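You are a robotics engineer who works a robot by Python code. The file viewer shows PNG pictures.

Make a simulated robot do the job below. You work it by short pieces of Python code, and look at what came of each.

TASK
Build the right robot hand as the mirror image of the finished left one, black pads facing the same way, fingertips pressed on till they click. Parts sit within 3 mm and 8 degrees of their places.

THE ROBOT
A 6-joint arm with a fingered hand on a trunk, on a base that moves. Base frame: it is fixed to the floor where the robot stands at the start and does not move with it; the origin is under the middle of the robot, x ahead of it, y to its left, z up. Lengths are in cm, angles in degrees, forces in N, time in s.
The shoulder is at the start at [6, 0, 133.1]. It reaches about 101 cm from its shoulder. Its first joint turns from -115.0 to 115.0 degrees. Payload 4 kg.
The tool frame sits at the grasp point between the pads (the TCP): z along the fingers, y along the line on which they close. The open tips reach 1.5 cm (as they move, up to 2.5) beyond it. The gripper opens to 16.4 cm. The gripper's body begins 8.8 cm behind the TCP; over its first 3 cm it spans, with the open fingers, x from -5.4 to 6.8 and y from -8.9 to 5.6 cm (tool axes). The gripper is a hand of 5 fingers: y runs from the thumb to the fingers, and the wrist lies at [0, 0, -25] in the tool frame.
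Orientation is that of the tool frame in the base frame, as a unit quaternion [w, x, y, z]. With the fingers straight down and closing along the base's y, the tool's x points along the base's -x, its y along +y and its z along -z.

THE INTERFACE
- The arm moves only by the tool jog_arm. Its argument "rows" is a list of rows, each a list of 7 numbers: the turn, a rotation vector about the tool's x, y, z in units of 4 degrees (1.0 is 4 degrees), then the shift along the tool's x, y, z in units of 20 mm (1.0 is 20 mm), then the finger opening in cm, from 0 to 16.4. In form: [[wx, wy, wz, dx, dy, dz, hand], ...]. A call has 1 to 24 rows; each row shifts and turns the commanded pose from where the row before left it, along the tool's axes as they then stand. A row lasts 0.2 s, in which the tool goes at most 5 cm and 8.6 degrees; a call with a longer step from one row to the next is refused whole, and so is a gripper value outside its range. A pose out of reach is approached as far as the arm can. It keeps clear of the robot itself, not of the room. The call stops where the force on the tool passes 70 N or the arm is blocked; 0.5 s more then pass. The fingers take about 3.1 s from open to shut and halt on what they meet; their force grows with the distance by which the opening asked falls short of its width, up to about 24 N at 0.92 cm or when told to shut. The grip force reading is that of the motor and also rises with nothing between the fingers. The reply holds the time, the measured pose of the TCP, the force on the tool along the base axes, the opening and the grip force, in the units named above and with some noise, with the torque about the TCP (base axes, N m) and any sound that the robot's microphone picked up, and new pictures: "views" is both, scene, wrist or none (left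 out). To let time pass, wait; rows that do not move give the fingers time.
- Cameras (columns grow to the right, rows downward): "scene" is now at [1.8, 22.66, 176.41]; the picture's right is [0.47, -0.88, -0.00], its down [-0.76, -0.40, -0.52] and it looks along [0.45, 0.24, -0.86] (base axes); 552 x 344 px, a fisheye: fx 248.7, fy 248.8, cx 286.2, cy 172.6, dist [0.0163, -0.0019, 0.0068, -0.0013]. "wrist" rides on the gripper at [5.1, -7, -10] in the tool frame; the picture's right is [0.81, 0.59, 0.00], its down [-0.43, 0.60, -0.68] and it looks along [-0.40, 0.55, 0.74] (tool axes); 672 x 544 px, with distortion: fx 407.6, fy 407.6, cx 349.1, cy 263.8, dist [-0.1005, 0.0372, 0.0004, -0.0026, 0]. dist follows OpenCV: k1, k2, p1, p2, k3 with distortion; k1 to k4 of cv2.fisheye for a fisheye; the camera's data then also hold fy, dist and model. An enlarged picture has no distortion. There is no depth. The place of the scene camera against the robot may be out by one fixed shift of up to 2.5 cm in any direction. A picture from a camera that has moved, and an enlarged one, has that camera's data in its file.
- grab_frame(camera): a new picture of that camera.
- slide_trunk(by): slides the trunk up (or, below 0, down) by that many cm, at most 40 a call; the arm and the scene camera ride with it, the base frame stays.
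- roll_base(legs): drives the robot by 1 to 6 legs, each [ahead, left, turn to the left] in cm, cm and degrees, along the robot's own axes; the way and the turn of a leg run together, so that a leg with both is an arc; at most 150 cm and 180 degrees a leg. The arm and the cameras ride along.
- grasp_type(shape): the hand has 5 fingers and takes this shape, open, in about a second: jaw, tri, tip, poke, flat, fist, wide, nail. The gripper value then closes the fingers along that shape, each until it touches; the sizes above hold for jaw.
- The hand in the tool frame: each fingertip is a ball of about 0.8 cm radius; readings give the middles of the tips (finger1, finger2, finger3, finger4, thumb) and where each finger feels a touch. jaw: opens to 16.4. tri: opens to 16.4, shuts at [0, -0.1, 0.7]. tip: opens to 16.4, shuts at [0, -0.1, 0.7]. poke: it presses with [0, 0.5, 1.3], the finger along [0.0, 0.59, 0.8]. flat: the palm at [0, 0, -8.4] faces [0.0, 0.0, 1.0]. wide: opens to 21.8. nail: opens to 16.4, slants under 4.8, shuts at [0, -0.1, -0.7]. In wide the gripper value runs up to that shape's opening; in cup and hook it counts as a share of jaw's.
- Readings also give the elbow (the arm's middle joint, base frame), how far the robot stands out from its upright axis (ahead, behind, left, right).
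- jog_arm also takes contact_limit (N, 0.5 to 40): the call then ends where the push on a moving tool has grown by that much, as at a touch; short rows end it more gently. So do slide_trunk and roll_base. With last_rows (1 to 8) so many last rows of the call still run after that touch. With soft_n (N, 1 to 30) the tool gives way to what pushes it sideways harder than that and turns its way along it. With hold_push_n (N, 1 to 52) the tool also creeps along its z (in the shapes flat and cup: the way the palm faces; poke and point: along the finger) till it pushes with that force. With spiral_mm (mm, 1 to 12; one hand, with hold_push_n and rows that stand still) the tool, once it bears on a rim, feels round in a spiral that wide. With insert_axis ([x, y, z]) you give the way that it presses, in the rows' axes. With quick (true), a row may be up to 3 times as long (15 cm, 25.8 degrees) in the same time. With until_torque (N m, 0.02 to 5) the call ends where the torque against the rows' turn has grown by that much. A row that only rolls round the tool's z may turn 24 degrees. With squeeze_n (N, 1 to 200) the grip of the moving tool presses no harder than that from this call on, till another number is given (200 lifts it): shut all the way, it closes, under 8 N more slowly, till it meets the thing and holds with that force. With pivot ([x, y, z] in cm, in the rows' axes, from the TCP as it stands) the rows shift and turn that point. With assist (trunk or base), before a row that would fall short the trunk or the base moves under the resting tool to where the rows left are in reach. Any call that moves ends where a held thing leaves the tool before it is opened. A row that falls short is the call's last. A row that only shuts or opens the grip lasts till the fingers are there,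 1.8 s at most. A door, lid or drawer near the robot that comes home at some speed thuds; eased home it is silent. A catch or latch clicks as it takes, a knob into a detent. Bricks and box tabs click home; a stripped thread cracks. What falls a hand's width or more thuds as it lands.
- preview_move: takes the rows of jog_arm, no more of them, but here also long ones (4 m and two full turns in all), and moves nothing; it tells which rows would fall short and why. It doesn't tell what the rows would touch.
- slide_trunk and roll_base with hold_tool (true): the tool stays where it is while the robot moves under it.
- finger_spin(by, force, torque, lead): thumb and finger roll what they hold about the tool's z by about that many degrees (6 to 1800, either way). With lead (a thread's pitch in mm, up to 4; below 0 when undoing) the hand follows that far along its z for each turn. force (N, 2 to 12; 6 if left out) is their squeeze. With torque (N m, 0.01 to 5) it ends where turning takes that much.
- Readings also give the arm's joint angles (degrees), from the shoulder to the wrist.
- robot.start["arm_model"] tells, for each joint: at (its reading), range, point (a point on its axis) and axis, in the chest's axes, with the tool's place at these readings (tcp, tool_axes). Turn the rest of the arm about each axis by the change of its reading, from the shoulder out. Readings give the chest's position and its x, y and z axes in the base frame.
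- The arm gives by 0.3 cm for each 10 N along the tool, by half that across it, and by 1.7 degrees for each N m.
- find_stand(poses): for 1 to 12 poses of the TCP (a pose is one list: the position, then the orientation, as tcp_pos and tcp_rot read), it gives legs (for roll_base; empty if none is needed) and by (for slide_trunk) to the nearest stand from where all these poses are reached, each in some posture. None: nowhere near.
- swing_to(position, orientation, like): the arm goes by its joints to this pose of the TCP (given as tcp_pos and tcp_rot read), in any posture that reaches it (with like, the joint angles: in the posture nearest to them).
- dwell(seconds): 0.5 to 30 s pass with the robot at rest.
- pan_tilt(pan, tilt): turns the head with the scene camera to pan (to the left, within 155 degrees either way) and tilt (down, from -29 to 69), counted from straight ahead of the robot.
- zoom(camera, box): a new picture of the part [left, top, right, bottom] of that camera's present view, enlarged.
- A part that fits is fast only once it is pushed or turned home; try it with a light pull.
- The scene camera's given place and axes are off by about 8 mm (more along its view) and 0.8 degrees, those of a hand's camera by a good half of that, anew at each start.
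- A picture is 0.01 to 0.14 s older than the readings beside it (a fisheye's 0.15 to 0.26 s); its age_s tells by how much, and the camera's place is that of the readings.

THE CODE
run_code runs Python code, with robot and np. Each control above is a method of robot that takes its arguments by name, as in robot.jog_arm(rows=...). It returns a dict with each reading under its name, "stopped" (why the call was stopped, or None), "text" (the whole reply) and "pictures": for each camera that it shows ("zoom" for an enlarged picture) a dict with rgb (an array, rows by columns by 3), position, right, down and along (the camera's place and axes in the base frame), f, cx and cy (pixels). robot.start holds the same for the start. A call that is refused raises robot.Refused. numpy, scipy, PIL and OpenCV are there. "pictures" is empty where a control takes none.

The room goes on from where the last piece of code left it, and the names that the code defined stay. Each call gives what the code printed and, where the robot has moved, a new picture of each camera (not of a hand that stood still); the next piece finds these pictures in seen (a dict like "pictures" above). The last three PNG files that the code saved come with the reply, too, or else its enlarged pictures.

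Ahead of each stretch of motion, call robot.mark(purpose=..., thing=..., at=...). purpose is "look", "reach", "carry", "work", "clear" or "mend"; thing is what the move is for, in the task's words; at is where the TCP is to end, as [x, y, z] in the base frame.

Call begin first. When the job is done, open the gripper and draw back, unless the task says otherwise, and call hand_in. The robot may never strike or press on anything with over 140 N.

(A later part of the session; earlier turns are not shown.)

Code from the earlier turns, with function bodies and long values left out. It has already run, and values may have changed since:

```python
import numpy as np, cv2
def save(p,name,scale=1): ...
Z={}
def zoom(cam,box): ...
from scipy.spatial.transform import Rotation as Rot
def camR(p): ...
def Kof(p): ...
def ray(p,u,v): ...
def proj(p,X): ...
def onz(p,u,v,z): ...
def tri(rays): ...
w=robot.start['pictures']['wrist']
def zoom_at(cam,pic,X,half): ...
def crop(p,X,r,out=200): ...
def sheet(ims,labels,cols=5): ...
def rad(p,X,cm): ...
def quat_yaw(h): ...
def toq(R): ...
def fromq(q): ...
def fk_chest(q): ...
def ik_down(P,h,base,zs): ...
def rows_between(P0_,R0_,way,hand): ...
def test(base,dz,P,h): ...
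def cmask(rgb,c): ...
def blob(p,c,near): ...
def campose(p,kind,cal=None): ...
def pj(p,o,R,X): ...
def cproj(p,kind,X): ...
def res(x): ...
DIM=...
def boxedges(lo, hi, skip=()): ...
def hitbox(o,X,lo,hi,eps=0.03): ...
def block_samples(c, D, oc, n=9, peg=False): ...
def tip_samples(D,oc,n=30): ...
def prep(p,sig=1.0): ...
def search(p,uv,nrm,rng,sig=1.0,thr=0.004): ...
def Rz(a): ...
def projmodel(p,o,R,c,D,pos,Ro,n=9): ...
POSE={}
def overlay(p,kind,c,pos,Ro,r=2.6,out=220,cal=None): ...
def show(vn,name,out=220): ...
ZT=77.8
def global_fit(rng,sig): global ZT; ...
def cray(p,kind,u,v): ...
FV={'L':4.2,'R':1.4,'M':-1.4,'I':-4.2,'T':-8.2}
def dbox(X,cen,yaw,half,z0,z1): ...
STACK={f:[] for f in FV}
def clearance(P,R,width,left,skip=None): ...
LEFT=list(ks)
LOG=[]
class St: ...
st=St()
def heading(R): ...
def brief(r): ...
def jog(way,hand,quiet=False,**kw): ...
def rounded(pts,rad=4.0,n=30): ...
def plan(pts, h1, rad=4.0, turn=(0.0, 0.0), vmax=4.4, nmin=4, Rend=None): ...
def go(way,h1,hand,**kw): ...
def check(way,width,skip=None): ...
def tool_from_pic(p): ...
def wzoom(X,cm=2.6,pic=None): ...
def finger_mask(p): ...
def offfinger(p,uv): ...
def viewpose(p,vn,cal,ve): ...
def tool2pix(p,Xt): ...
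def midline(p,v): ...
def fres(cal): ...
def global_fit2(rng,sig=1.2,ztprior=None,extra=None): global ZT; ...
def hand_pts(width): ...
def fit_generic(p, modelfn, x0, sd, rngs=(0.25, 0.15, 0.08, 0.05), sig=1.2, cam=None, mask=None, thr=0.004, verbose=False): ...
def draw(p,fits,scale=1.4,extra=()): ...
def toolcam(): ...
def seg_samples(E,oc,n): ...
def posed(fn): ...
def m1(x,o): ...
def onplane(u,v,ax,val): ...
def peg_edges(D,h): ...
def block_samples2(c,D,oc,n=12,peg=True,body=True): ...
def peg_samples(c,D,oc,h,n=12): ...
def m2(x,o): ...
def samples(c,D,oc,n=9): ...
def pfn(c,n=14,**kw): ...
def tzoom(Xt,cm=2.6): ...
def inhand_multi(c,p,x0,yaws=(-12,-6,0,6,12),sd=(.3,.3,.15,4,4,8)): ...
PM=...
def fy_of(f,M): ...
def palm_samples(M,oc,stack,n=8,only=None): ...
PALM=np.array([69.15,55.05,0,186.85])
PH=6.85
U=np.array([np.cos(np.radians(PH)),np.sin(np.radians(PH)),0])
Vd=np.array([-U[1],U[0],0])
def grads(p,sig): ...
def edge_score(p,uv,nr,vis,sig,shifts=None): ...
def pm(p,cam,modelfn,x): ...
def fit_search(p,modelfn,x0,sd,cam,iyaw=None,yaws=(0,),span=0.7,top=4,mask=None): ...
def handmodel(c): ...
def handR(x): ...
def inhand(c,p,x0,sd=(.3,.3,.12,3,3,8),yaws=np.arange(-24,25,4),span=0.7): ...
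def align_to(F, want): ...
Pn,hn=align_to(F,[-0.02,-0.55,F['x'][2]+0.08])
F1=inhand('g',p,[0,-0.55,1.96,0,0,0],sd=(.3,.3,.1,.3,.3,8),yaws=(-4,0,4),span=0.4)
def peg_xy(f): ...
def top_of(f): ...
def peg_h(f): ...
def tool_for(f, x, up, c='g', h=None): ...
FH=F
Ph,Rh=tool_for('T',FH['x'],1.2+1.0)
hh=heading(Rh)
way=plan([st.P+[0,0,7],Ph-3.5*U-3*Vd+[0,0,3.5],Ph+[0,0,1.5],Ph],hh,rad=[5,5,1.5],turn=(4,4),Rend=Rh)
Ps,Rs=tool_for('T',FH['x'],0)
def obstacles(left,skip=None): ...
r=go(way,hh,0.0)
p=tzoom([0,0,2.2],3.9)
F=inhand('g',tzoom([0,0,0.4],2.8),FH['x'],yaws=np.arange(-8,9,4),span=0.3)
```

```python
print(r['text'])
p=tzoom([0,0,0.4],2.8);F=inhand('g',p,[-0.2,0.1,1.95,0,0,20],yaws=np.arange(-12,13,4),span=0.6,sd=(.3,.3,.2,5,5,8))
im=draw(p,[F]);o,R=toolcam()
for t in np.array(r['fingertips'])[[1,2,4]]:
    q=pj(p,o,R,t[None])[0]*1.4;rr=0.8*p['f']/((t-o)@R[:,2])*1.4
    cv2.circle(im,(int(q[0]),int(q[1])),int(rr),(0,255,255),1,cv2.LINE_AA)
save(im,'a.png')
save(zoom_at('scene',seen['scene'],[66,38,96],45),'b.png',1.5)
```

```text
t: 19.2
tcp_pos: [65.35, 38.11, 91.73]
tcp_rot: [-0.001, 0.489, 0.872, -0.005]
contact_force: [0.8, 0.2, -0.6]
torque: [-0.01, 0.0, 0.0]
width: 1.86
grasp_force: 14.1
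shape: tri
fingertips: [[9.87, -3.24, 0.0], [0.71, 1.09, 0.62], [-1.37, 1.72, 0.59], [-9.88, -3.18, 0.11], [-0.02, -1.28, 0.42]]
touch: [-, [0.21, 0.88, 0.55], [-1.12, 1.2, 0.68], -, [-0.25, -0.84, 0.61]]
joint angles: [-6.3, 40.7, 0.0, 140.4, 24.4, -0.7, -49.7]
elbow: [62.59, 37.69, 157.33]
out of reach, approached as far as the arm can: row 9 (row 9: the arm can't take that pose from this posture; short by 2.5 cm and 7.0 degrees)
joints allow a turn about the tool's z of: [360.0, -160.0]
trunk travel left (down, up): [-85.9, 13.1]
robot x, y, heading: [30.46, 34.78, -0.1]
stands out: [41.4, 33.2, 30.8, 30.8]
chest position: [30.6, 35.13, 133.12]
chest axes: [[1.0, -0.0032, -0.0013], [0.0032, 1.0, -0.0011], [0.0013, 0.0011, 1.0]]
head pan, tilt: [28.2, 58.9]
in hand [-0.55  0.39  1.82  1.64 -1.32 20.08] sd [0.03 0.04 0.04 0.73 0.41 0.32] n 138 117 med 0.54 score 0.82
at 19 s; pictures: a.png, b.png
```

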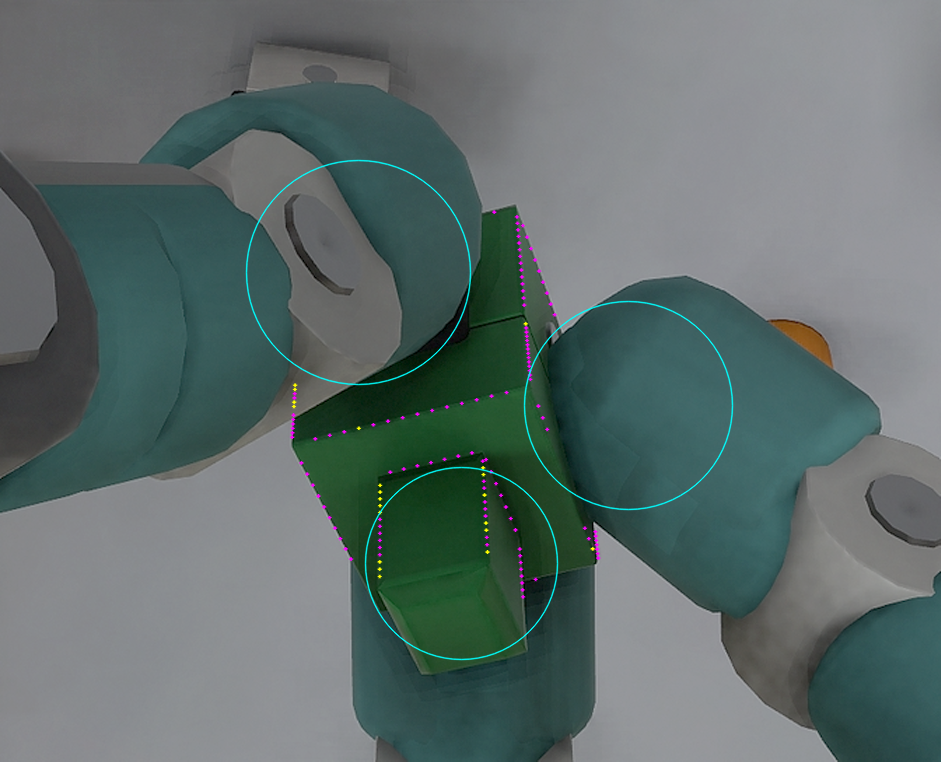

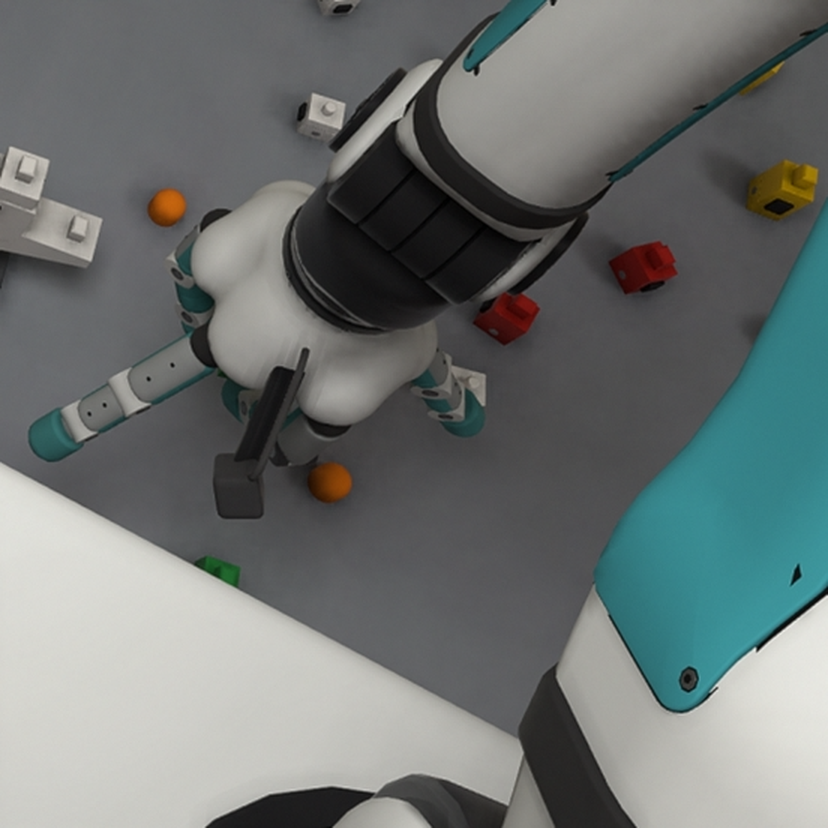

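```python
def resync(r):
    st.P=np.array(r['tcp_pos'],float);st.R=fromq(r['tcp_rot']);st.h=heading(st.R)
resync(r);FH=F;print(st.h)
best=[]
for x in np.arange(58,70,1.):
    for y in np.arange(34,48,1.):
        for h in (20,26,31,36):
            P=np.array([x,y,ZT+1.85]);c=min(clearance(P,quat_yaw(h),4.4,LEFT)[0],clearance(P,quat_yaw(h-20),4.4,LEFT)[0])
            best.append((round(min(c,1.8)-0.08*np.hypot(x-65.3,y-38.1)-0.01*abs(h-31),2),round(c,2),x,y,h))
best.sort(reverse=True);print(best[:5])
_,_,x,y,h=best[0]
tg=np.array([x,y,ZT+FH['x'][2]+0.35])
way=plan([tg+[0,0,5],tg],h,rad=4,turn=(0,4),vmax=3)
print(len(way),check(way,2.0),robot.preview_move(rows=rows_between(st.P,st.R,way,0))['text'][:200])
```

```text
31.433467920123935
[(np.float64(1.42), 2.43, np.float64(62.0), np.float64(39.0), 20), (np.float64(1.4), 2.33, np.float64(61.0), np.float64(39.0), 26), (np.float64(1.37), 2.24, np.float64(60.0), np.float64(39.0), 31), (np.float64(1.37), 1.92, np.float64(61.0), np.float64(40.0), 26), (np.float64(1.35), 2.01, np.float64(60.0), np.float64(40.0), 31)]
7 (2.611155861992269, 'o4') every row is in reach
fingertips at the last pose, as now bent (base frame): [[55.5, 47.2, 79.9], [62.7, 40.1, 79.3], [63.9, 38.4, 79.3], [62.3, 28.6, 79.8], [60.7, 38.6, 79.4]]
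at 19 s; pictures: scene, wrist
```

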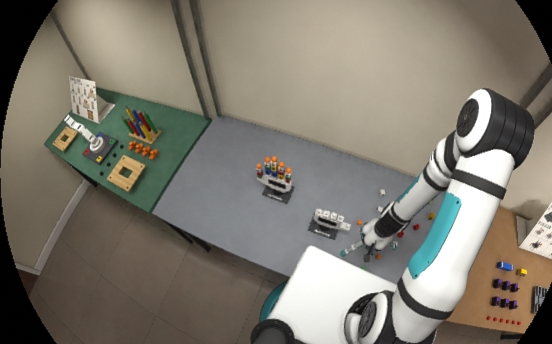

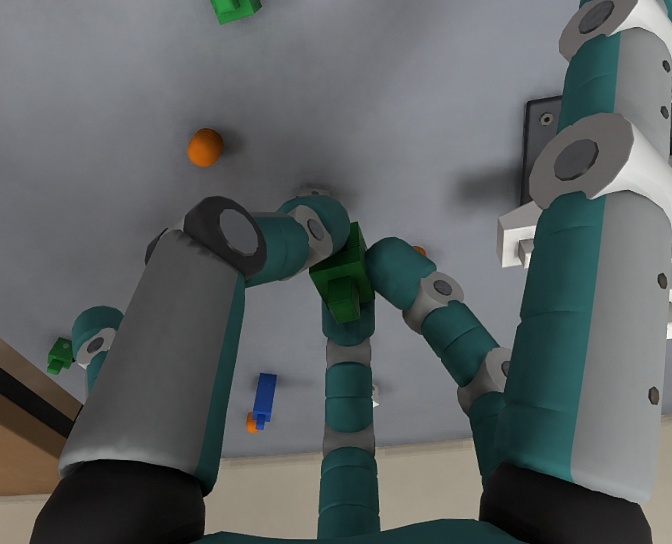

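```python
h=24;tg=np.array([61.5,39,ZT+FH['x'][2]+0.45])
way=plan([tg+[0,0,5],tg],h,rad=4,turn=(0,4),vmax=3)
print(check(way,4.0))
robot.mark(purpose='mend',thing='green segment for the thumb',at=(tg-[0,0,0.45]).tolist())
r=go(way,h,0.0);print(r['joint angles'])
if not r['stopped'] and np.linalg.norm(np.array(r['tcp_pos'])-st.P)<0.6:
    P0c=st.P.copy()
    r=jog([(P0c-[0,0,0.12*i],st.R) for i in range(1,8)],0.0,contact_limit=3);print(r['text'])
```

```text
(2.341679734567775, 'o4')
t 21.2 pos [61.44 38.83 79.94] err [-0.06 -0.17 -0.23] rot err [-0.25  0.03  0.24] F [-0.6, -0.2, -0.8] w 1.86 gf 9.8 stop None ['touch: [-, [0.08, 1.0, 0.57], [-1.04, 1.16, 0.55], -, [-0.16, -0.86, 0.73]]', "joints allow a turn about the tool's z of: [190.0, -150.0]"]
[-8.9, 64.3, 0.0, 133.0, 0.6, -17.1, -16.0]
t 22.7 pos [61.54 39.07 79.75] err [0.04 0.07 0.42] rot err [-0.29  0.19  0.24] F [0.0, 0.6, 0.1] w 1.94 gf 12.1 stop stopped in row 5: the force on the tool changed by as much as was asked; the commanded pose now lies on the row's line, as far along as the tool got ['touch: [-, [0.21, 1.09, 0.6], [-1.06, 1.15, 0.44], -, [-0.25, -0.97, 0.57]]', "joints allow a turn about the tool's z of: [180.0, -150.0]", "stopped in row 5: the force on the tool changed by as much as was asked; the commanded pose now lies on the row's line, as far along as the tool got"]
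t: 22.7
tcp_pos: [61.54, 39.07, 79.75]
tcp_rot: [0.0, 0.543, 0.84, -0.003]
contact_force: [0.0, 0.6, 0.1]
torque: [-0.02, -0.02, 0.02]
width: 1.94
grasp_force: 12.1
shape: tri
fingertips: [[9.87, -3.24, 0.0], [0.7, 1.25, 0.58], [-1.21, 1.6, 0.48], [-9.88, -3.18, 0.11], [0.02, -1.48, 0.64]]
touch: [-, [0.21, 1.09, 0.6], [-1.06, 1.15, 0.44], -, [-0.25, -0.97, 0.57]]
joint angles: [-9.2, 64.9, 0.0, 132.6, 0.6, -17.4, -15.7]
elbow: [69.8, 40.63, 144.6]
joints allow a turn about the tool's z of: [180.0, -150.0]
trunk travel left (down, up): [-85.9, 13.1]
robot x, y, heading: [30.46, 34.78, -0.1]
stands out: [46.6, 33.2, 30.8, 30.8]
chest position: [30.61, 35.13, 133.11]
chest axes: [[1.0, -0.0032, -0.0013], [0.0032, 1.0, -0.0011], [0.0013, 0.0011, 1.0]]
head pan, tilt: [28.2, 58.9]
stopped in row 5: the force on the tool changed by as much as was asked; the commanded pose now lies on the row's line, as far along as the tool got
at 23 s; pictures: scene, wrist
```

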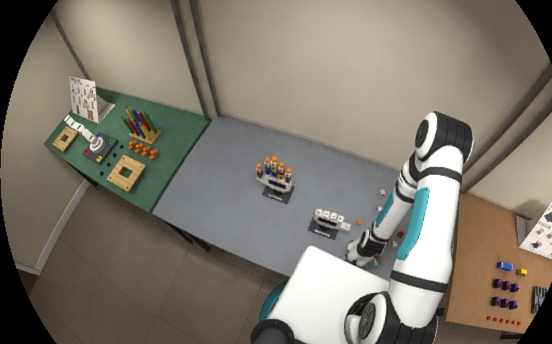

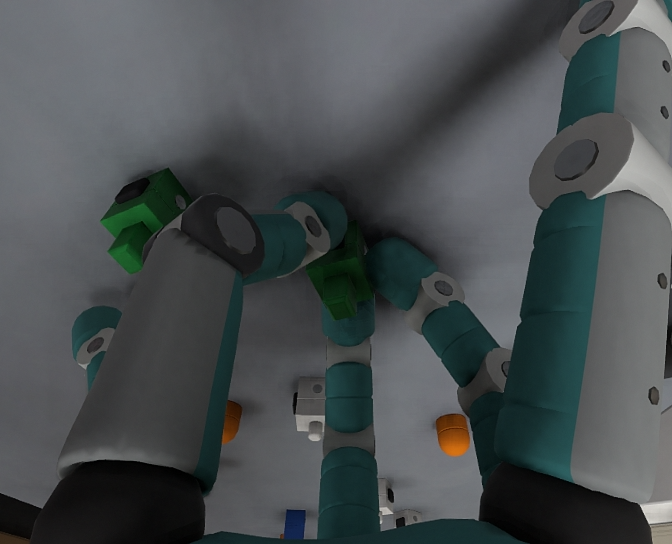

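```python
import re
def jog(way,hand,quiet=False,**kw):
    rows=rows_between(st.P,st.R,way,hand);P0_,R0_=st.P,st.R
    r=robot.jog_arm(rows=rows,**kw);LOG.append(r);st.last=r
    st.P=np.array(way[-1][0],float);st.R=way[-1][1];st.w=rows[-1][6]
    m=re.search(r'stopped in row (\d+)',r['stopped'] or '')
    if m:
        i=int(m.group(1))-1;A=way[i-1][0] if i else P0_;B=way[i][0];d=B-A;L2_=d@d
        t=np.clip((np.array(r['tcp_pos'])-A)@d/L2_,0,1) if L2_>1e-9 else 0
        st.P=A+t*d;st.R=way[i][1];st.h=heading(st.R)
    elif 'out of reach' in r['text']: resync(r)
    if not quiet: brief(r)
    return r
def brief(r):
    P=np.array(r['tcp_pos']);R=fromq(r['tcp_rot'])
    e=np.degrees(Rot.from_matrix(R@st.R.T).as_rotvec())
    ex=[l for l in r['text'].split('\n') if l.split(':')[0] not in ('t','tcp_pos','tcp_rot','contact_force','torque','width','grasp_force','shape','fingertips','joint angles','elbow','trunk travel left (down, up)','robot x, y, heading','stands out','chest position','chest axes','head pan, tilt',"joints allow a turn about the tool's z of")]
    print('t',r['t'],'pos',P,'err',P-st.P,'rot',e,'F',r['contact_force'],'w',r['width'],'gf',r['grasp_force'],ex)
st.P[2]=79.68
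robot.mark(purpose='mend',thing='green segment for the thumb',at=st.P.tolist())
r=jog([(st.P,st.R)],4.4);print(r['fingertips'])
p=tzoom([0,0,0.4],2.8);F=inhand('g',p,[-0.5,0.4,1.83,0,0,20],sd=(.3,.3,.1,.3,.3,8),yaws=np.arange(-8,9,4),span=0.5)
save(draw(p,[F]),'a.png')
if F['score']>0.7:
    Pn,hn=align_to(F,[0,-0.08,1.95]);print(Pn,hn)
    way=plan([Pn],hn,nmin=3);way.append(way[-1])
    r=go(way,hn,4.4)
    p=tzoom([0,0,0.4],2.8);F1=inhand('g',p,[0,-0.08,1.96,0,0,0],sd=(.3,.3,.1,.3,.3,8),yaws=(-4,0,4),span=0.4)
    save(draw(p,[F1]),'b.png');print(r['fingertips'])
```

```text
t 24.4 pos [61.38 38.87 79.62] err [-0.12 -0.13 -0.06] rot [-0.25  0.03  0.24] F [-0.1, -0.8, -0.6] w 4.56 gf 0.1 ['mean force: [0.02, 0.19, 0.48]']
[[11.16, -3.7, -1.15], [1.7, 2.43, 0.59], [-1.79, 2.48, 0.69], [-11.14, -3.58, -1.02], [0.05, -2.94, 0.58]]
in hand [-0.48  0.28  1.8   0.02 -0.01 18.22] sd [0.01 0.02 0.03 0.22 0.19 0.21] n 197 168 med 0.31 score 0.87
[62.03 38.68 79.83] 5.780181568912077
t 25.8 pos [61.91 38.64 79.74] err [-0.12 -0.04 -0.09] rot [-0.33  0.15  0.22] F [0.8, -0.6, 0.2] w 4.57 gf 0.1 []
in hand [-0.03 -0.03  1.91  0.08  0.01  0.34] sd [0.01 0.02 0.02 0.2  0.18 0.21] n 207 181 med 0.42 score 0.86
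[[11.16, -3.7, -1.15], [1.7, 2.43, 0.59], [-1.79, 2.48, 0.69], [-11.32, -3.71, -1.1], [0.05, -2.94, 0.58]]
at 26 s; pictures: scene, wrist, a.png, b.png
```

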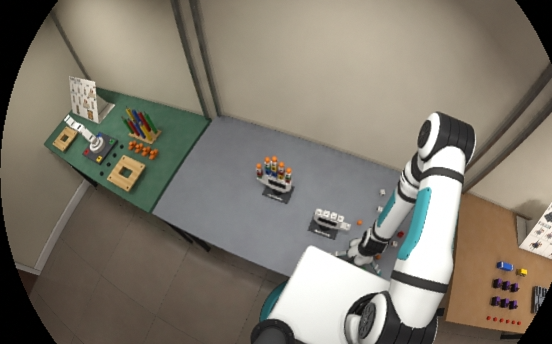

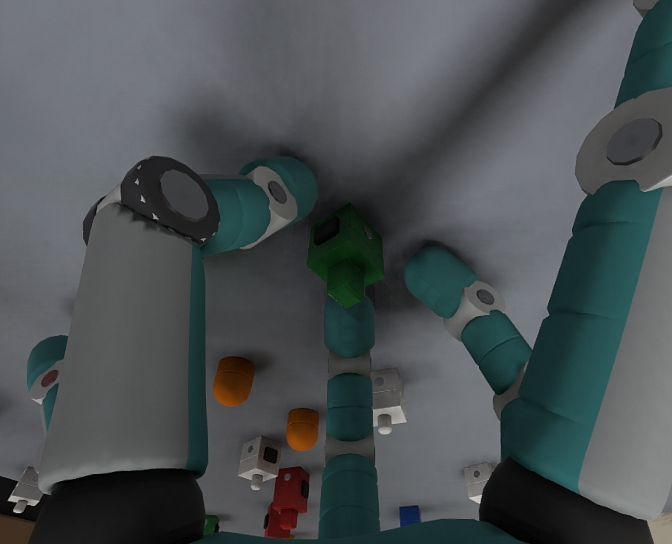

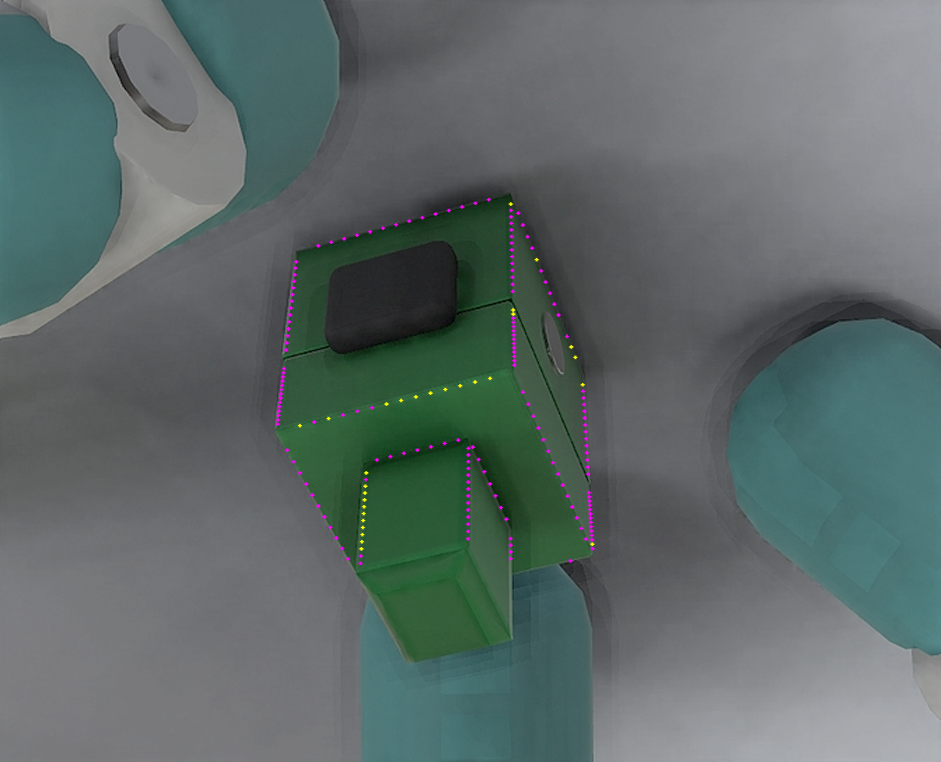

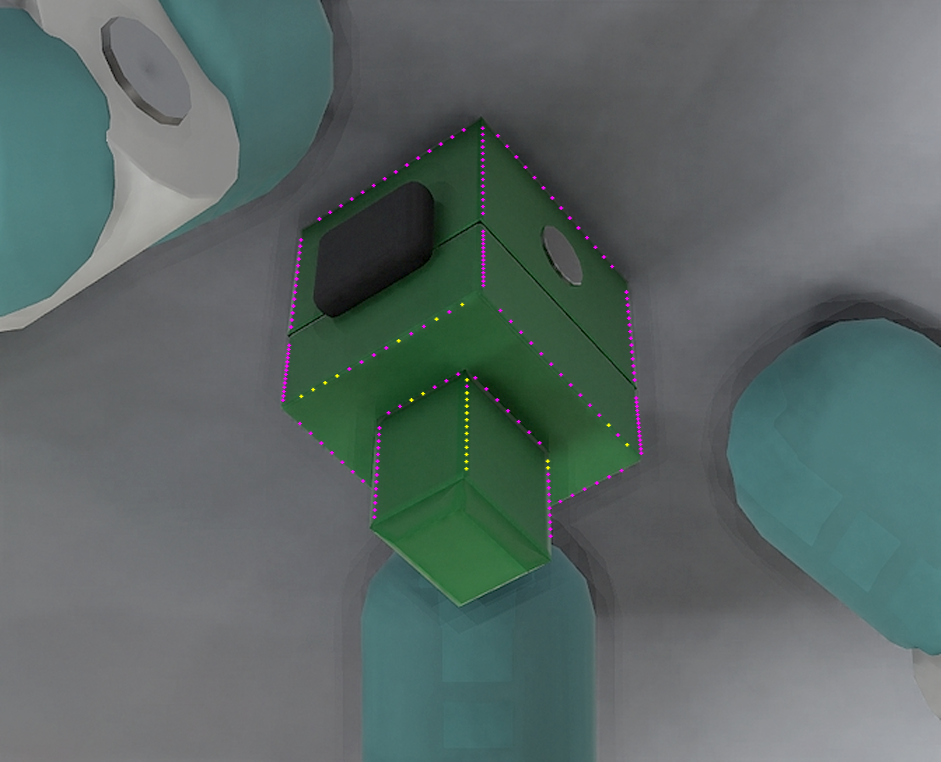

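```python
robot.mark(purpose='mend',thing='green segment for the thumb',at=st.P.tolist())
r=jog([(st.P,st.R)]*3,2.2,squeeze_n=6);print(r['fingertips'])
p=tzoom([0,0,0.4],2.8);F=inhand('g',p,F1['x'],yaws=np.arange(-20,21,4));save(draw(p,[F]),'a.png')
```

```text
t 27.5 pos [61.9  38.64 79.74] err [-0.13 -0.04 -0.09] rot [-0.33  0.15  0.22] F [0.1, -0.2, -0.9] w 2.26 gf 2.6 ['mean force: [0.11, -0.07, 0.11]', 'touch: [-, [1.05, 0.93, 0.66], [-0.84, 1.0, 0.77], -, [-0.04, -1.35, 0.64]]']
[[10.74, -3.35, -0.48], [1.11, 1.56, 0.68], [-1.09, 1.6, 0.64], [-10.48, -3.43, -0.37], [0.02, -1.89, 0.75]]
in hand [ 0.01  0.03  1.89 -0.62 -0.39 -1.38] sd [0.02 0.03 0.04 0.45 0.29 0.29] n 142 121 med 0.54 score 0.71
at 28 s; pictures: scene, wrist, a.png
```

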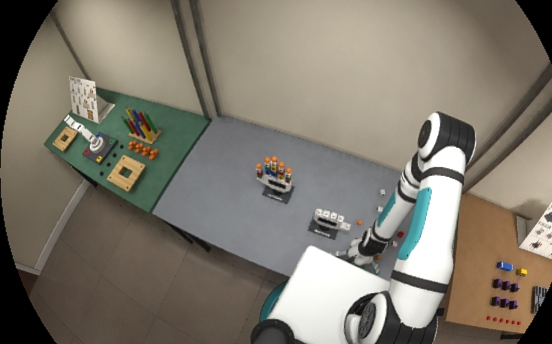

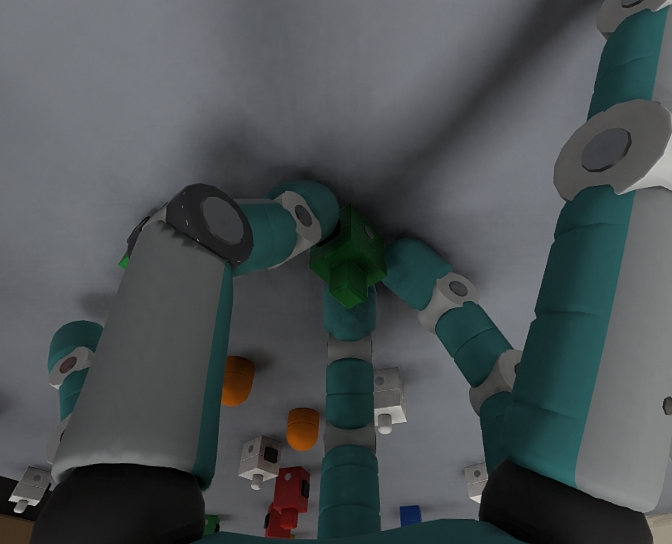

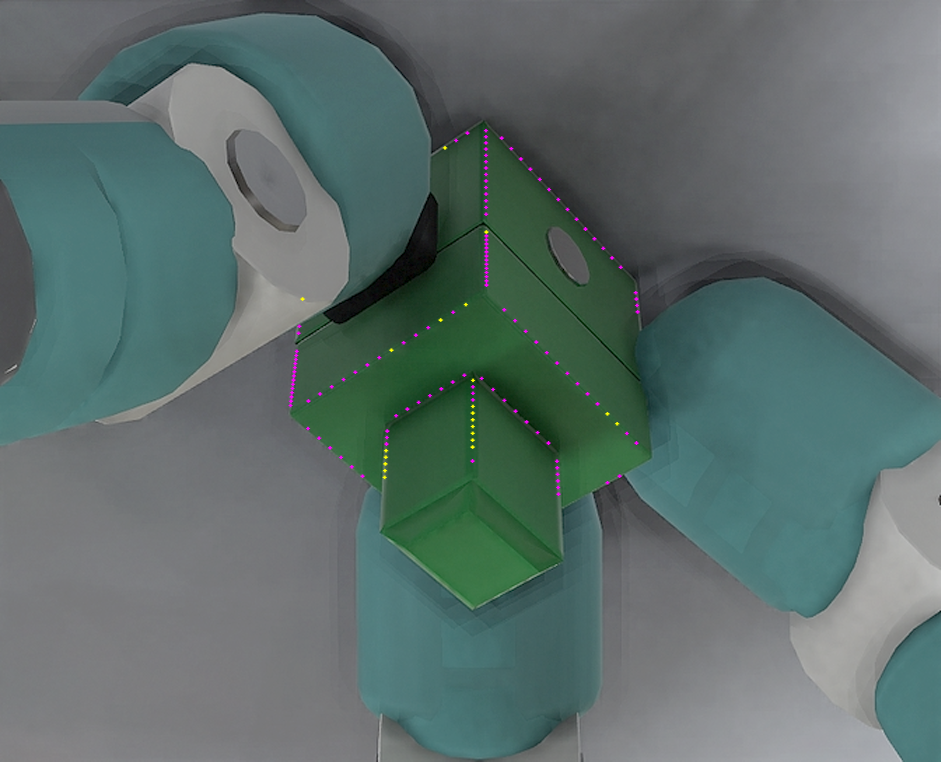

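```python
FH=F;GW=2.2
def pv(way,hand):
    t=robot.preview_move(rows=rows_between(st.P,st.R,way[:24],hand))['text']
    ok=t.startswith('every row')
    if not ok: print('PREVIEW',t[:300])
    return ok
def hover_for(f,x,c,up,h=None):
    xx=np.array(x);xx[3:5]=0
    return tool_for(f,xx,up,c,h)
Ph,Rh=hover_for('T',FH['x'],'g',1.2+1.0);hh=heading(Rh)
way=plan([st.P+[0,0,7],Ph-2.5*U-2.5*Vd+[0,0,3],Ph+[0,0,1.5],Ph],hh,rad=[5,4,1.5],turn=(3,3),vmax=3.5)
print(len(way),Ph,hh,[ (round(c[0],1),c[1]) for c in (clearance(P,R,2.2,LEFT,'fT') for P,R in way)])
Ps,Rs=tool_for('T',FH['x'],0);print('seated',clearance(Ps,Rs,2.2,LEFT,'fT'),clearance(Ps,Rs,3.8,LEFT,'fT'))
way.append(way[-1])
if pv(way,GW):
    robot.mark(purpose='carry',thing='green segment for the thumb',at=Ps.tolist())
    r=go(way,hh,GW);print(r['fingertips'],r['joint angles'])
    p=tzoom([0,0,2.2],3.9);Z['h1']=p
    F=inhand('g',tzoom([0,0,0.4],2.8),FH['x'],yaws=np.arange(-20,21,4),span=0.5)
    save(p,'a.png',1.5)
```

```text
9 [70.1  46.9  89.84] 5.4660119494214765 [(3.4, 'g3'), (3.7, 'shelf'), (4.4, 'shelf'), (4.7, 'shelf'), (4.2, 'shelf'), (3.6, 'kI'), (1.9, 'kI'), (0.8, 'palm'), (0.6, 'palm')]
seated (0.3184103557215664, 'shelf') (0.5485655511753389, 'kR')
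t 29.8 pos [69.97 46.8  89.58] err [-0.13 -0.1  -0.26] rot [-0.33  0.15 -0.04] F [-0.8, -0.4, 0.4] w 2.29 gf 1.6 ['touch: [-, [1.04, 0.89, 0.63], [-0.72, 1.03, 0.66], -, [0.02, -1.3, 0.61]]']
[[10.89, -3.51, -0.84], [1.18, 1.6, 0.75], [-1.23, 1.6, 0.68], [-10.65, -3.47, -0.51], [0.01, -2.0, 0.69]] [-19.5, 46.2, 0.0, 129.0, -2.6, 4.9, 16.4]
in hand [ 0.02  0.03  1.87 -0.89 -0.29 -0.65] sd [0.02 0.02 0.04 0.4  0.28 0.26] n 149 137 med 0.42 score 0.79
at 30 s; pictures: scene, wrist, a.png
```

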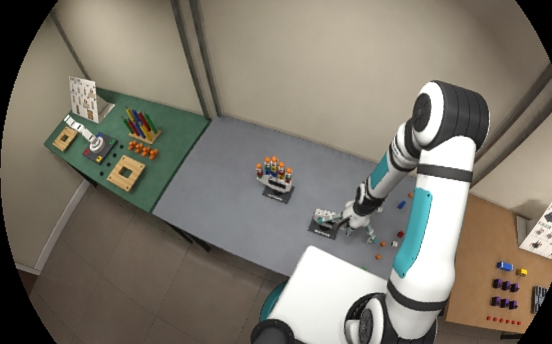

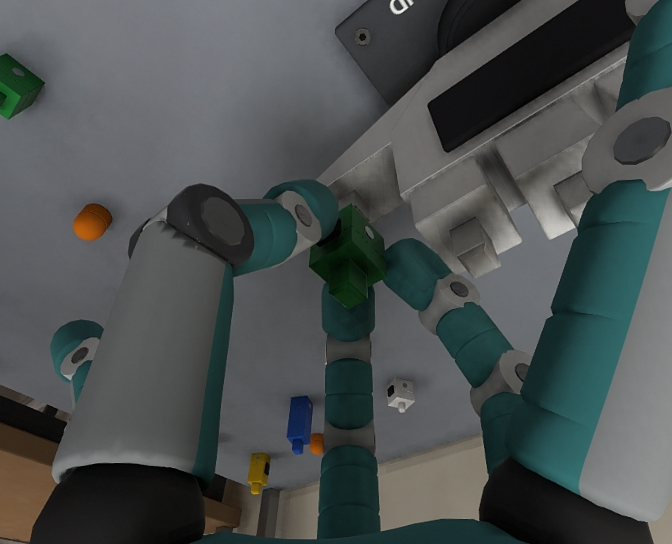

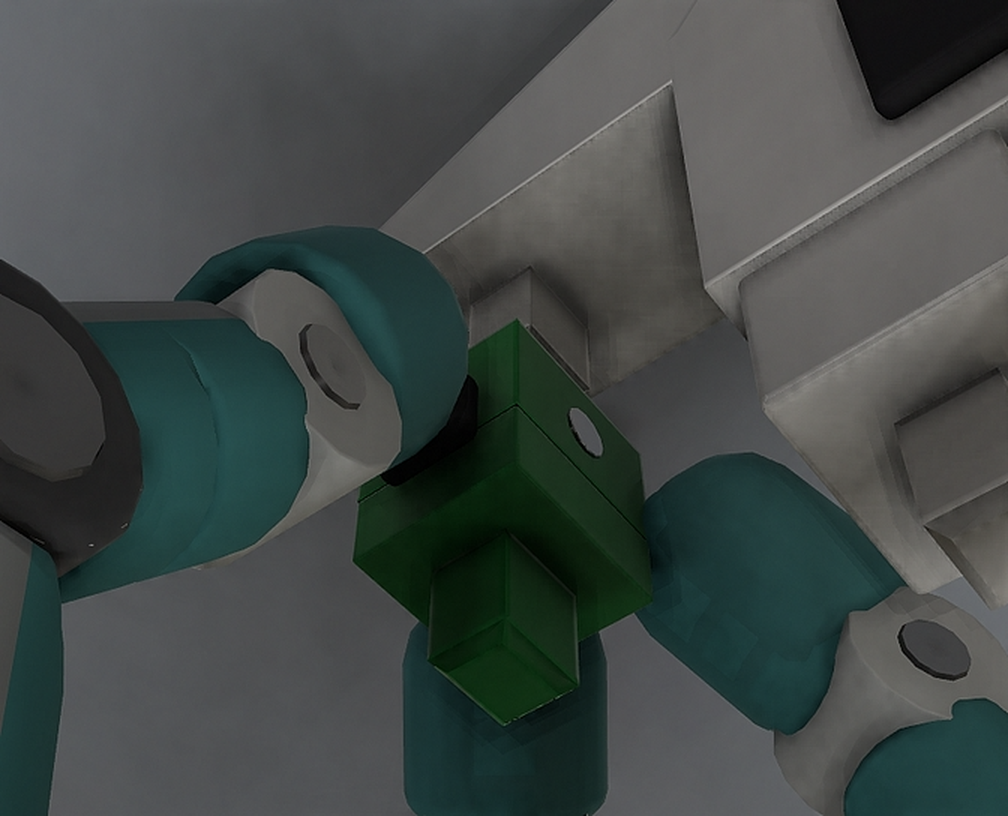

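```python
HM=np.zeros((544,672),np.uint8)
for poly in ([(20,544),(48,470),(124,240),(172,182),(215,178),(250,200),(275,177),(320,173),(343,203),(341,237),(297,265),(240,283),(218,490),(208,544)],[(380,250),(410,232),(452,266),(482,288),(502,343),(535,348),(545,544),(476,544),(480,440),(463,402),(416,322),(380,282)],[(318,282),(380,282),(383,544),(315,544)],[(672,0),(590,0),(588,40),(600,95),(565,110),(545,170),(562,200),(525,310),(497,470),(478,544),(672,544)]):
    cv2.fillPoly(HM,[np.array(poly,np.int32)],1)
def handfree(Xt,held=None):
    o,R=toolcam();uv=pj(w,o,R,Xt);q=np.clip(np.round(uv).astype(int),0,[671,543]);ok=HM[q[:,1],q[:,0]]==0
    if held is not None:
        c,x=held;Rb=handR(x);L=(Xt-x[:3])@Rb;oc=Rb.T@(o-x[:3])
        if c=='o': ok&=~hitbox(oc,L,[-.9,-.9,-.05],[.9,.9,2.1],0)
        else: ok&=~hitbox(oc,L,[-1.06,-.97,-.06],[1.2,.97,DIM[c]+.05],0)&~hitbox(oc,L,[-.55,-.45,0],[.55,.45,DIM[c]+1.25],0)
    return ok
def fit_multi(items,modelfn,x0,sd,rngs=(0.25,0.15,0.1,0.06,0.05),sig=1.2,thr=0.004,xstart=None):
    # items: (pic, camfn(x)->(o,R), mask(X,x) or None)
    x0=np.array(x0,float);x=x0.copy() if xstart is None else np.array(xstart,float);sd=np.array(sd,float)
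    for rng in rngs:
        M=[]
        for p,cf,mk in items:
            cam=cf(x);uv,nr,Vv,X=pm(p,cam,modelfn,x);sc=p['f']/np.median((X-cam[0])@cam[1][:,2])
            q,ok,g=search(p,uv,nr,max(2.5,rng*sc),sig,thr);ok&=Vv&offfinger(p,uv)
            if mk is not None: ok&=mk(X,x)
            M.append((q,nr,ok,sc))
        def f(x):
            out=[];cache={}
            for (p,cf,mk),(q,nr,ok,sc) in zip(items,M):
                o,R=cf(x);key=tuple(np.round(o,6))
                if key not in cache: cache[key]=modelfn(x,o)[0]
                out.append(((pj(p,o,R,cache[key][ok])-q[ok])*nr[ok]).sum(1))
            return np.concatenate(out)
        scs=np.concatenate([np.full(m[2].sum(),m[3]) for m in M])
        f0=f(x);J=np.stack([(f(x+1e-4*np.eye(len(x))[i])-f0)/1e-4 for i in range(len(x))],1);dx=np.zeros(len(x))
        for it in range(8):
            ff=f0+J@dx;wg=1/(1+(ff/np.maximum(1.0,rng*scs*(0.8 if it<2 else 0.2)))**2)/2.5**2
            Hs=J.T@(J*wg[:,None])+np.diag(1/sd**2);dx=-np.linalg.solve(Hs,J.T@(wg*f0)+(x-x0)/sd**2)
        x=x+dx
    ff=f(x);parts=[];i=0
    for (p,cf,mk),(q,nr,ok,sc) in zip(items,M):
        parts.append(dict(uv=pm(p,cf(x),modelfn,x)[0],ok=ok,res=ff[i:i+ok.sum()]));i+=ok.sum()
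    return dict(x=x,sd=np.sqrt(np.diag(np.linalg.inv(Hs))),n=len(ff),inl=int((np.abs(ff)<1.5).sum()),med=float(np.median(np.abs(ff))),parts=parts)
FH=F
pa=zoom('wrist',[310,110,470,240]);pb=zoom('wrist',[390,110,610,288]);pc=zoom('wrist',[380,0,640,210])
Pt,Rt=tool_from_pic(pa);print(Pt,heading(Rt))
pk=['kx','ky','pitch','thumb','L','R','M','I','T','top','bx','by','shelfend']
def mp(x,o):
    M=dict(PM);M.update(zip(pk,x[4:4+len(pk)]));return posed(lambda oc:palm_samples(M,oc,STACK,10))(x[:3],Rz(x[3]),o)
n0=4+len(pk)
def shifted(p,kind,i):
    o,R=campose(p,kind);return lambda x:(o+x[n0+3*i:n0+3*i+3],R)
cw=campose(pa,'w');mk=lambda X,x:handfree((X-Pt)@Rt,('g',FH['x']))
items=[(q,lambda x:cw,mk) for q in(pa,pb,pc)]+[(Z['pw'],shifted(Z['pw'],'w',0),None),(Z['p1'],shifted(Z['p1'],'s',1),None),(Z['p0'],shifted(Z['p0'],'s',2),None)]
x0=np.r_[PALM,[PM[q] for q in pk],np.zeros(9)]
G=fit_multi(items,mp,x0,[.4,.4,.3,1]+[.1]*len(pk)+[.25]*9,rngs=(.35,.25,.15,.1,.06,.05))
print(G['x'][:4],dict(zip(pk,np.round(G['x'][4:n0],3).tolist())),G['x'][n0:],G['n'],G['inl'],G['med'])
save(np.hstack([draw(pa,[G['parts'][0]],1.2),draw(pb,[G['parts'][1]],1.2)]),'a.png')
save(np.hstack([draw(Z['pw'],[G['parts'][3]],1.3)[:700],draw(Z['p1'],[G['parts'][4]],1.3)[:700]]),'b.png')
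```

```text
[70.1  46.61 89.53] 5.3333720172469965
[ 69.3   54.91  -0.22 186.81] {'kx': 2.379, 'ky': 2.132, 'pitch': 2.787, 'thumb': 3.981, 'L': 90.194, 'R': 91.001, 'M': 91.398, 'I': 90.948, 'T': 85.796, 'top': 89.438, 'bx': 2.58, 'by': 10.945, 'shelfend': 9.371} [ 0.14 -0.1  -0.14  0.07 -0.25 -0.06  0.13 -0.15 -0.15] 1723 1546 0.35556648027842513
at 30 s; pictures: a.png, b.png
```

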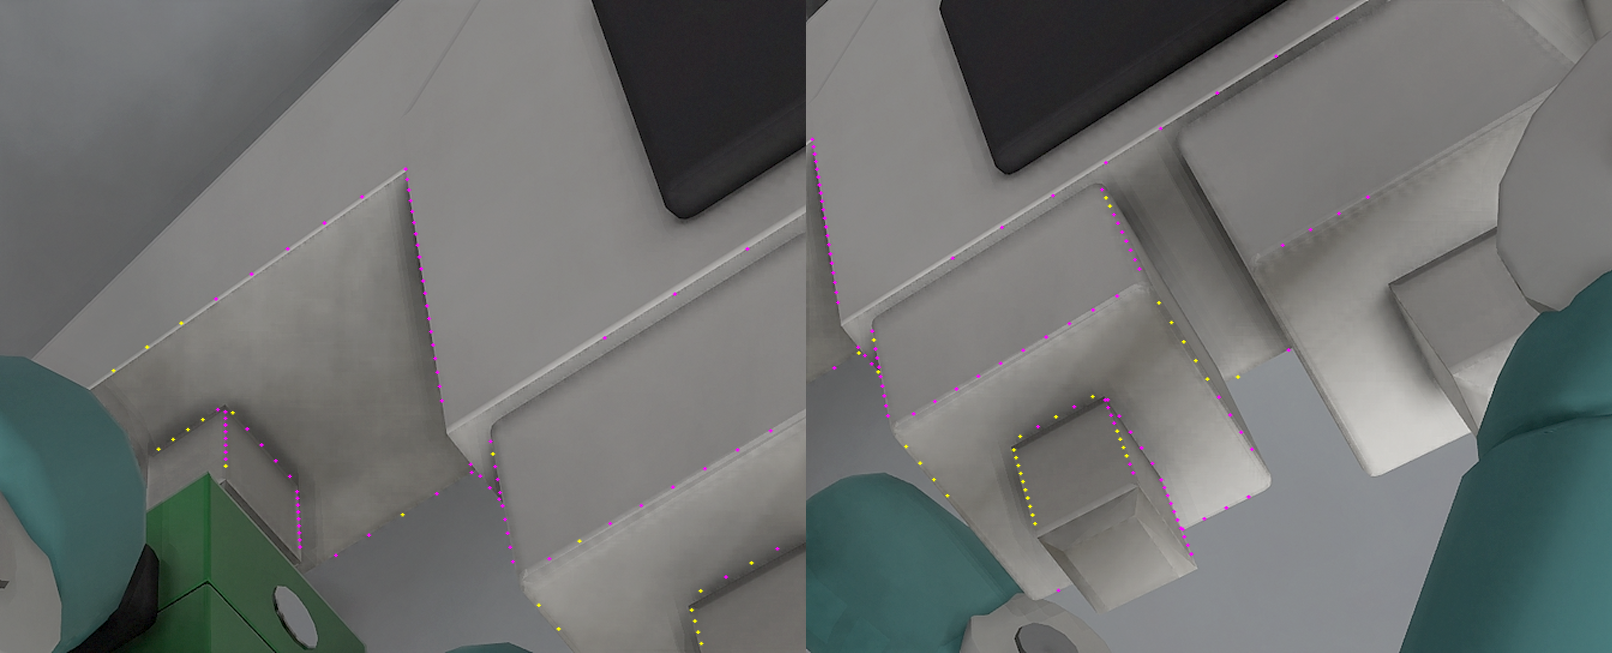

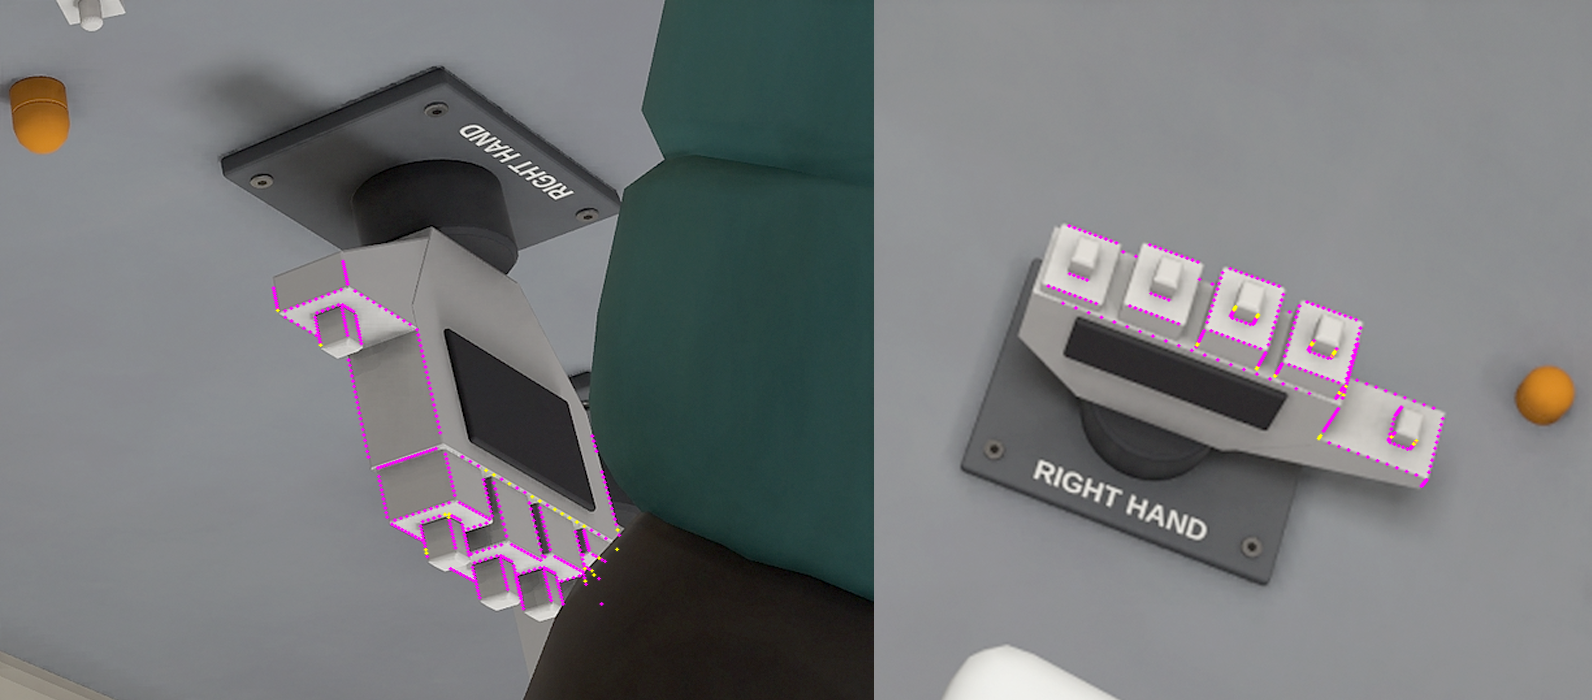

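```python
PM.update(zip(pk,G['x'][4:n0].tolist()))
for q in ('L','R','M','I','T','top'): PM[q]-=0.12
PALM=np.array([69.3,54.95,0,186.82])
def palm_fit(f,held,pics=None,x0=None,quiet=False):
    # pose of the palm (with what is built) in the present wrist view; returns the seat of finger f in the tool frame
    p0=tzoom([0,0,2.0],3.0);Pt,Rt=tool_from_pic(p0);cw=campose(p0,'w')
    if pics is None:
        seat=Rt.T@(peg_xy(f)+[0,0,top_of(f)]-Pt)
        pics=[tzoom(seat+[0.6,-0.6,0.9],2.5),tzoom(seat+[3.3,-0.6,0.6],2.7),tzoom(seat+[-2.4,-0.6,1.8],2.7)]
    mk=lambda X,x:handfree((X-Pt)@Rt,held)
    cache={}
    def m(x,o):
        Ro=Rz(x[3]);oc=Ro.T@(o-x[:3]);key=tuple(np.round(oc,0))
        if key not in cache: cache[key]=palm_samples(PM,oc,STACK,12)
        P,T,Vv=cache[key];return P@Ro.T+x[:3],T@Ro.T,Vv
    S0=palm_samples(PM,Rz(PALM[3]).T@(cw[0]-PALM[:3]),STACK,12)
    m=lambda x,o:(S0[0]@Rz(x[3]).T+x[:3],S0[1]@Rz(x[3]).T,S0[2])
    x0=PALM.copy() if x0 is None else np.array(x0,float)
    # coarse search in the picture plane
    Rc_=cw[1];g=np.arange(-0.45,0.451,0.03);D2=np.stack(np.meshgrid(g,g),-1).reshape(-1,2);sc=0
    for p in pics:
        uv,nr,Vv,X=pm(p,cw,m,x0);Vv=Vv&mk(X,x0)&(uv[:,0]>0)&(uv[:,0]<672)&(uv[:,1]>0)&(uv[:,1]<544)
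        if Vv.sum()>5: sc=sc+Vv.sum()*edge_score(p,uv,nr,Vv,2.5,D2*p['f']/np.median((X[Vv]-cw[0])@Rc_[:,2]))
    xs=x0.copy();xs[:3]+=Rc_[:,:2]@D2[np.argmax(sc)]
    G=fit_multi([(p,lambda x:cw,mk) for p in pics],m,x0,[.25,.25,.2,.4],rngs=(.14,.1,.07,.05,.04),xstart=xs)
    x=G['x'];seatw=x[:3]+Rz(x[3])@[0,fy_of(f,PM),top_of(f)]
    G['seat']=Rt.T@(seatw-Pt);G['yaw']=heading(Rt)-(x[3]-180);G['pics']=pics;G['Rt']=Rt;G['Pt']=Pt
    if not quiet: print('palm',x,'sd',G['sd'],'n',G['n'],G['inl'],'med %.2f'%G['med'],'seat in tool',G['seat'],'yaw %.2f'%G['yaw'])
    return G
def offsets(G,F):
    d=G['Rt']@(G['seat']-F['x'][:3])      # world vector from the held part's mouth to the seat
    return d,F['x'][5]-G['yaw']
def showfit(G,F=None,pF=None,name='a.png'):
    ims=[draw(p,[q],0.8) for p,q in zip(G['pics'],G['parts'])]
    if F is not None: ims.append(draw(pF,[F],0.8))
    while len(ims)%2: ims.append(np.zeros_like(ims[0]))
    save(np.vstack([np.hstack(ims[i:i+2]) for i in range(0,len(ims),2)]),name)
G=palm_fit('T',('g',FH['x']));d,dh=offsets(G,FH);print(d,dh)
showfit(G)
def corrected(F,d,dh):
    Rn=Rz(dh)@st.R;mouth=st.P+st.R@F['x'][:3]+d
    return mouth-Rn@F['x'][:3],Rn      # the commanded pose at which the part is seated
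Ps,Rs=corrected(FH,d,dh)
if np.linalg.norm(d[:2])<0.5:
    robot.mark(purpose='carry',thing='green segment for the thumb',at=Ps.tolist())
    r=jog([(Ps+[0,0,1.8],Rs),(Ps+[0,0,1.5],Rs),(Ps+[0,0,1.5],Rs)],GW);st.h=heading(st.R)
    pF=tzoom([0,0,0.4],2.8);F=inhand('g',pF,FH['x'],yaws=(-3,0,3),span=0.2);FH=F
    G=palm_fit('T',('g',FH['x']));d,dh=offsets(G,FH);print(d,dh);showfit(G,F,pF,'b.png')
```

```text
palm [ 69.26  54.92  -0.06 187.02] sd [0.02 0.01 0.03 0.1 ] n 237 185 med 0.39 seat in tool [0.21 0.19 3.9 ] yaw -1.68
[ 0.13  0.2  -2.03] 1.031165357734791
t 30.7 pos [70.02 46.98 89.18] err [-0.21 -0.11 -0.13] rot [-0.33  0.14 -0.01] F [0.5, 0.3, 0.6] w 2.3 gf 2.3 ['touch: [-, [1.0, 0.88, 0.72], [-0.8, 1.02, 0.67], -, [0.01, -1.32, 0.75]]']
in hand [ 0.05 -0.01  1.84 -0.42  0.51 -1.4 ] sd [0.02 0.02 0.04 0.43 0.3  0.27] n 148 123 med 0.61 score 0.78
palm [ 69.2   54.87   0.13 187.24] sd [0.03 0.01 0.03 0.17] n 131 103 med 0.60 seat in tool [-0.04  0.11  3.5 ] yaw -0.78
[ 0.13 -0.09 -1.66] -0.6209680282060912
at 31 s; pictures: scene, wrist, a.png, b.png
```

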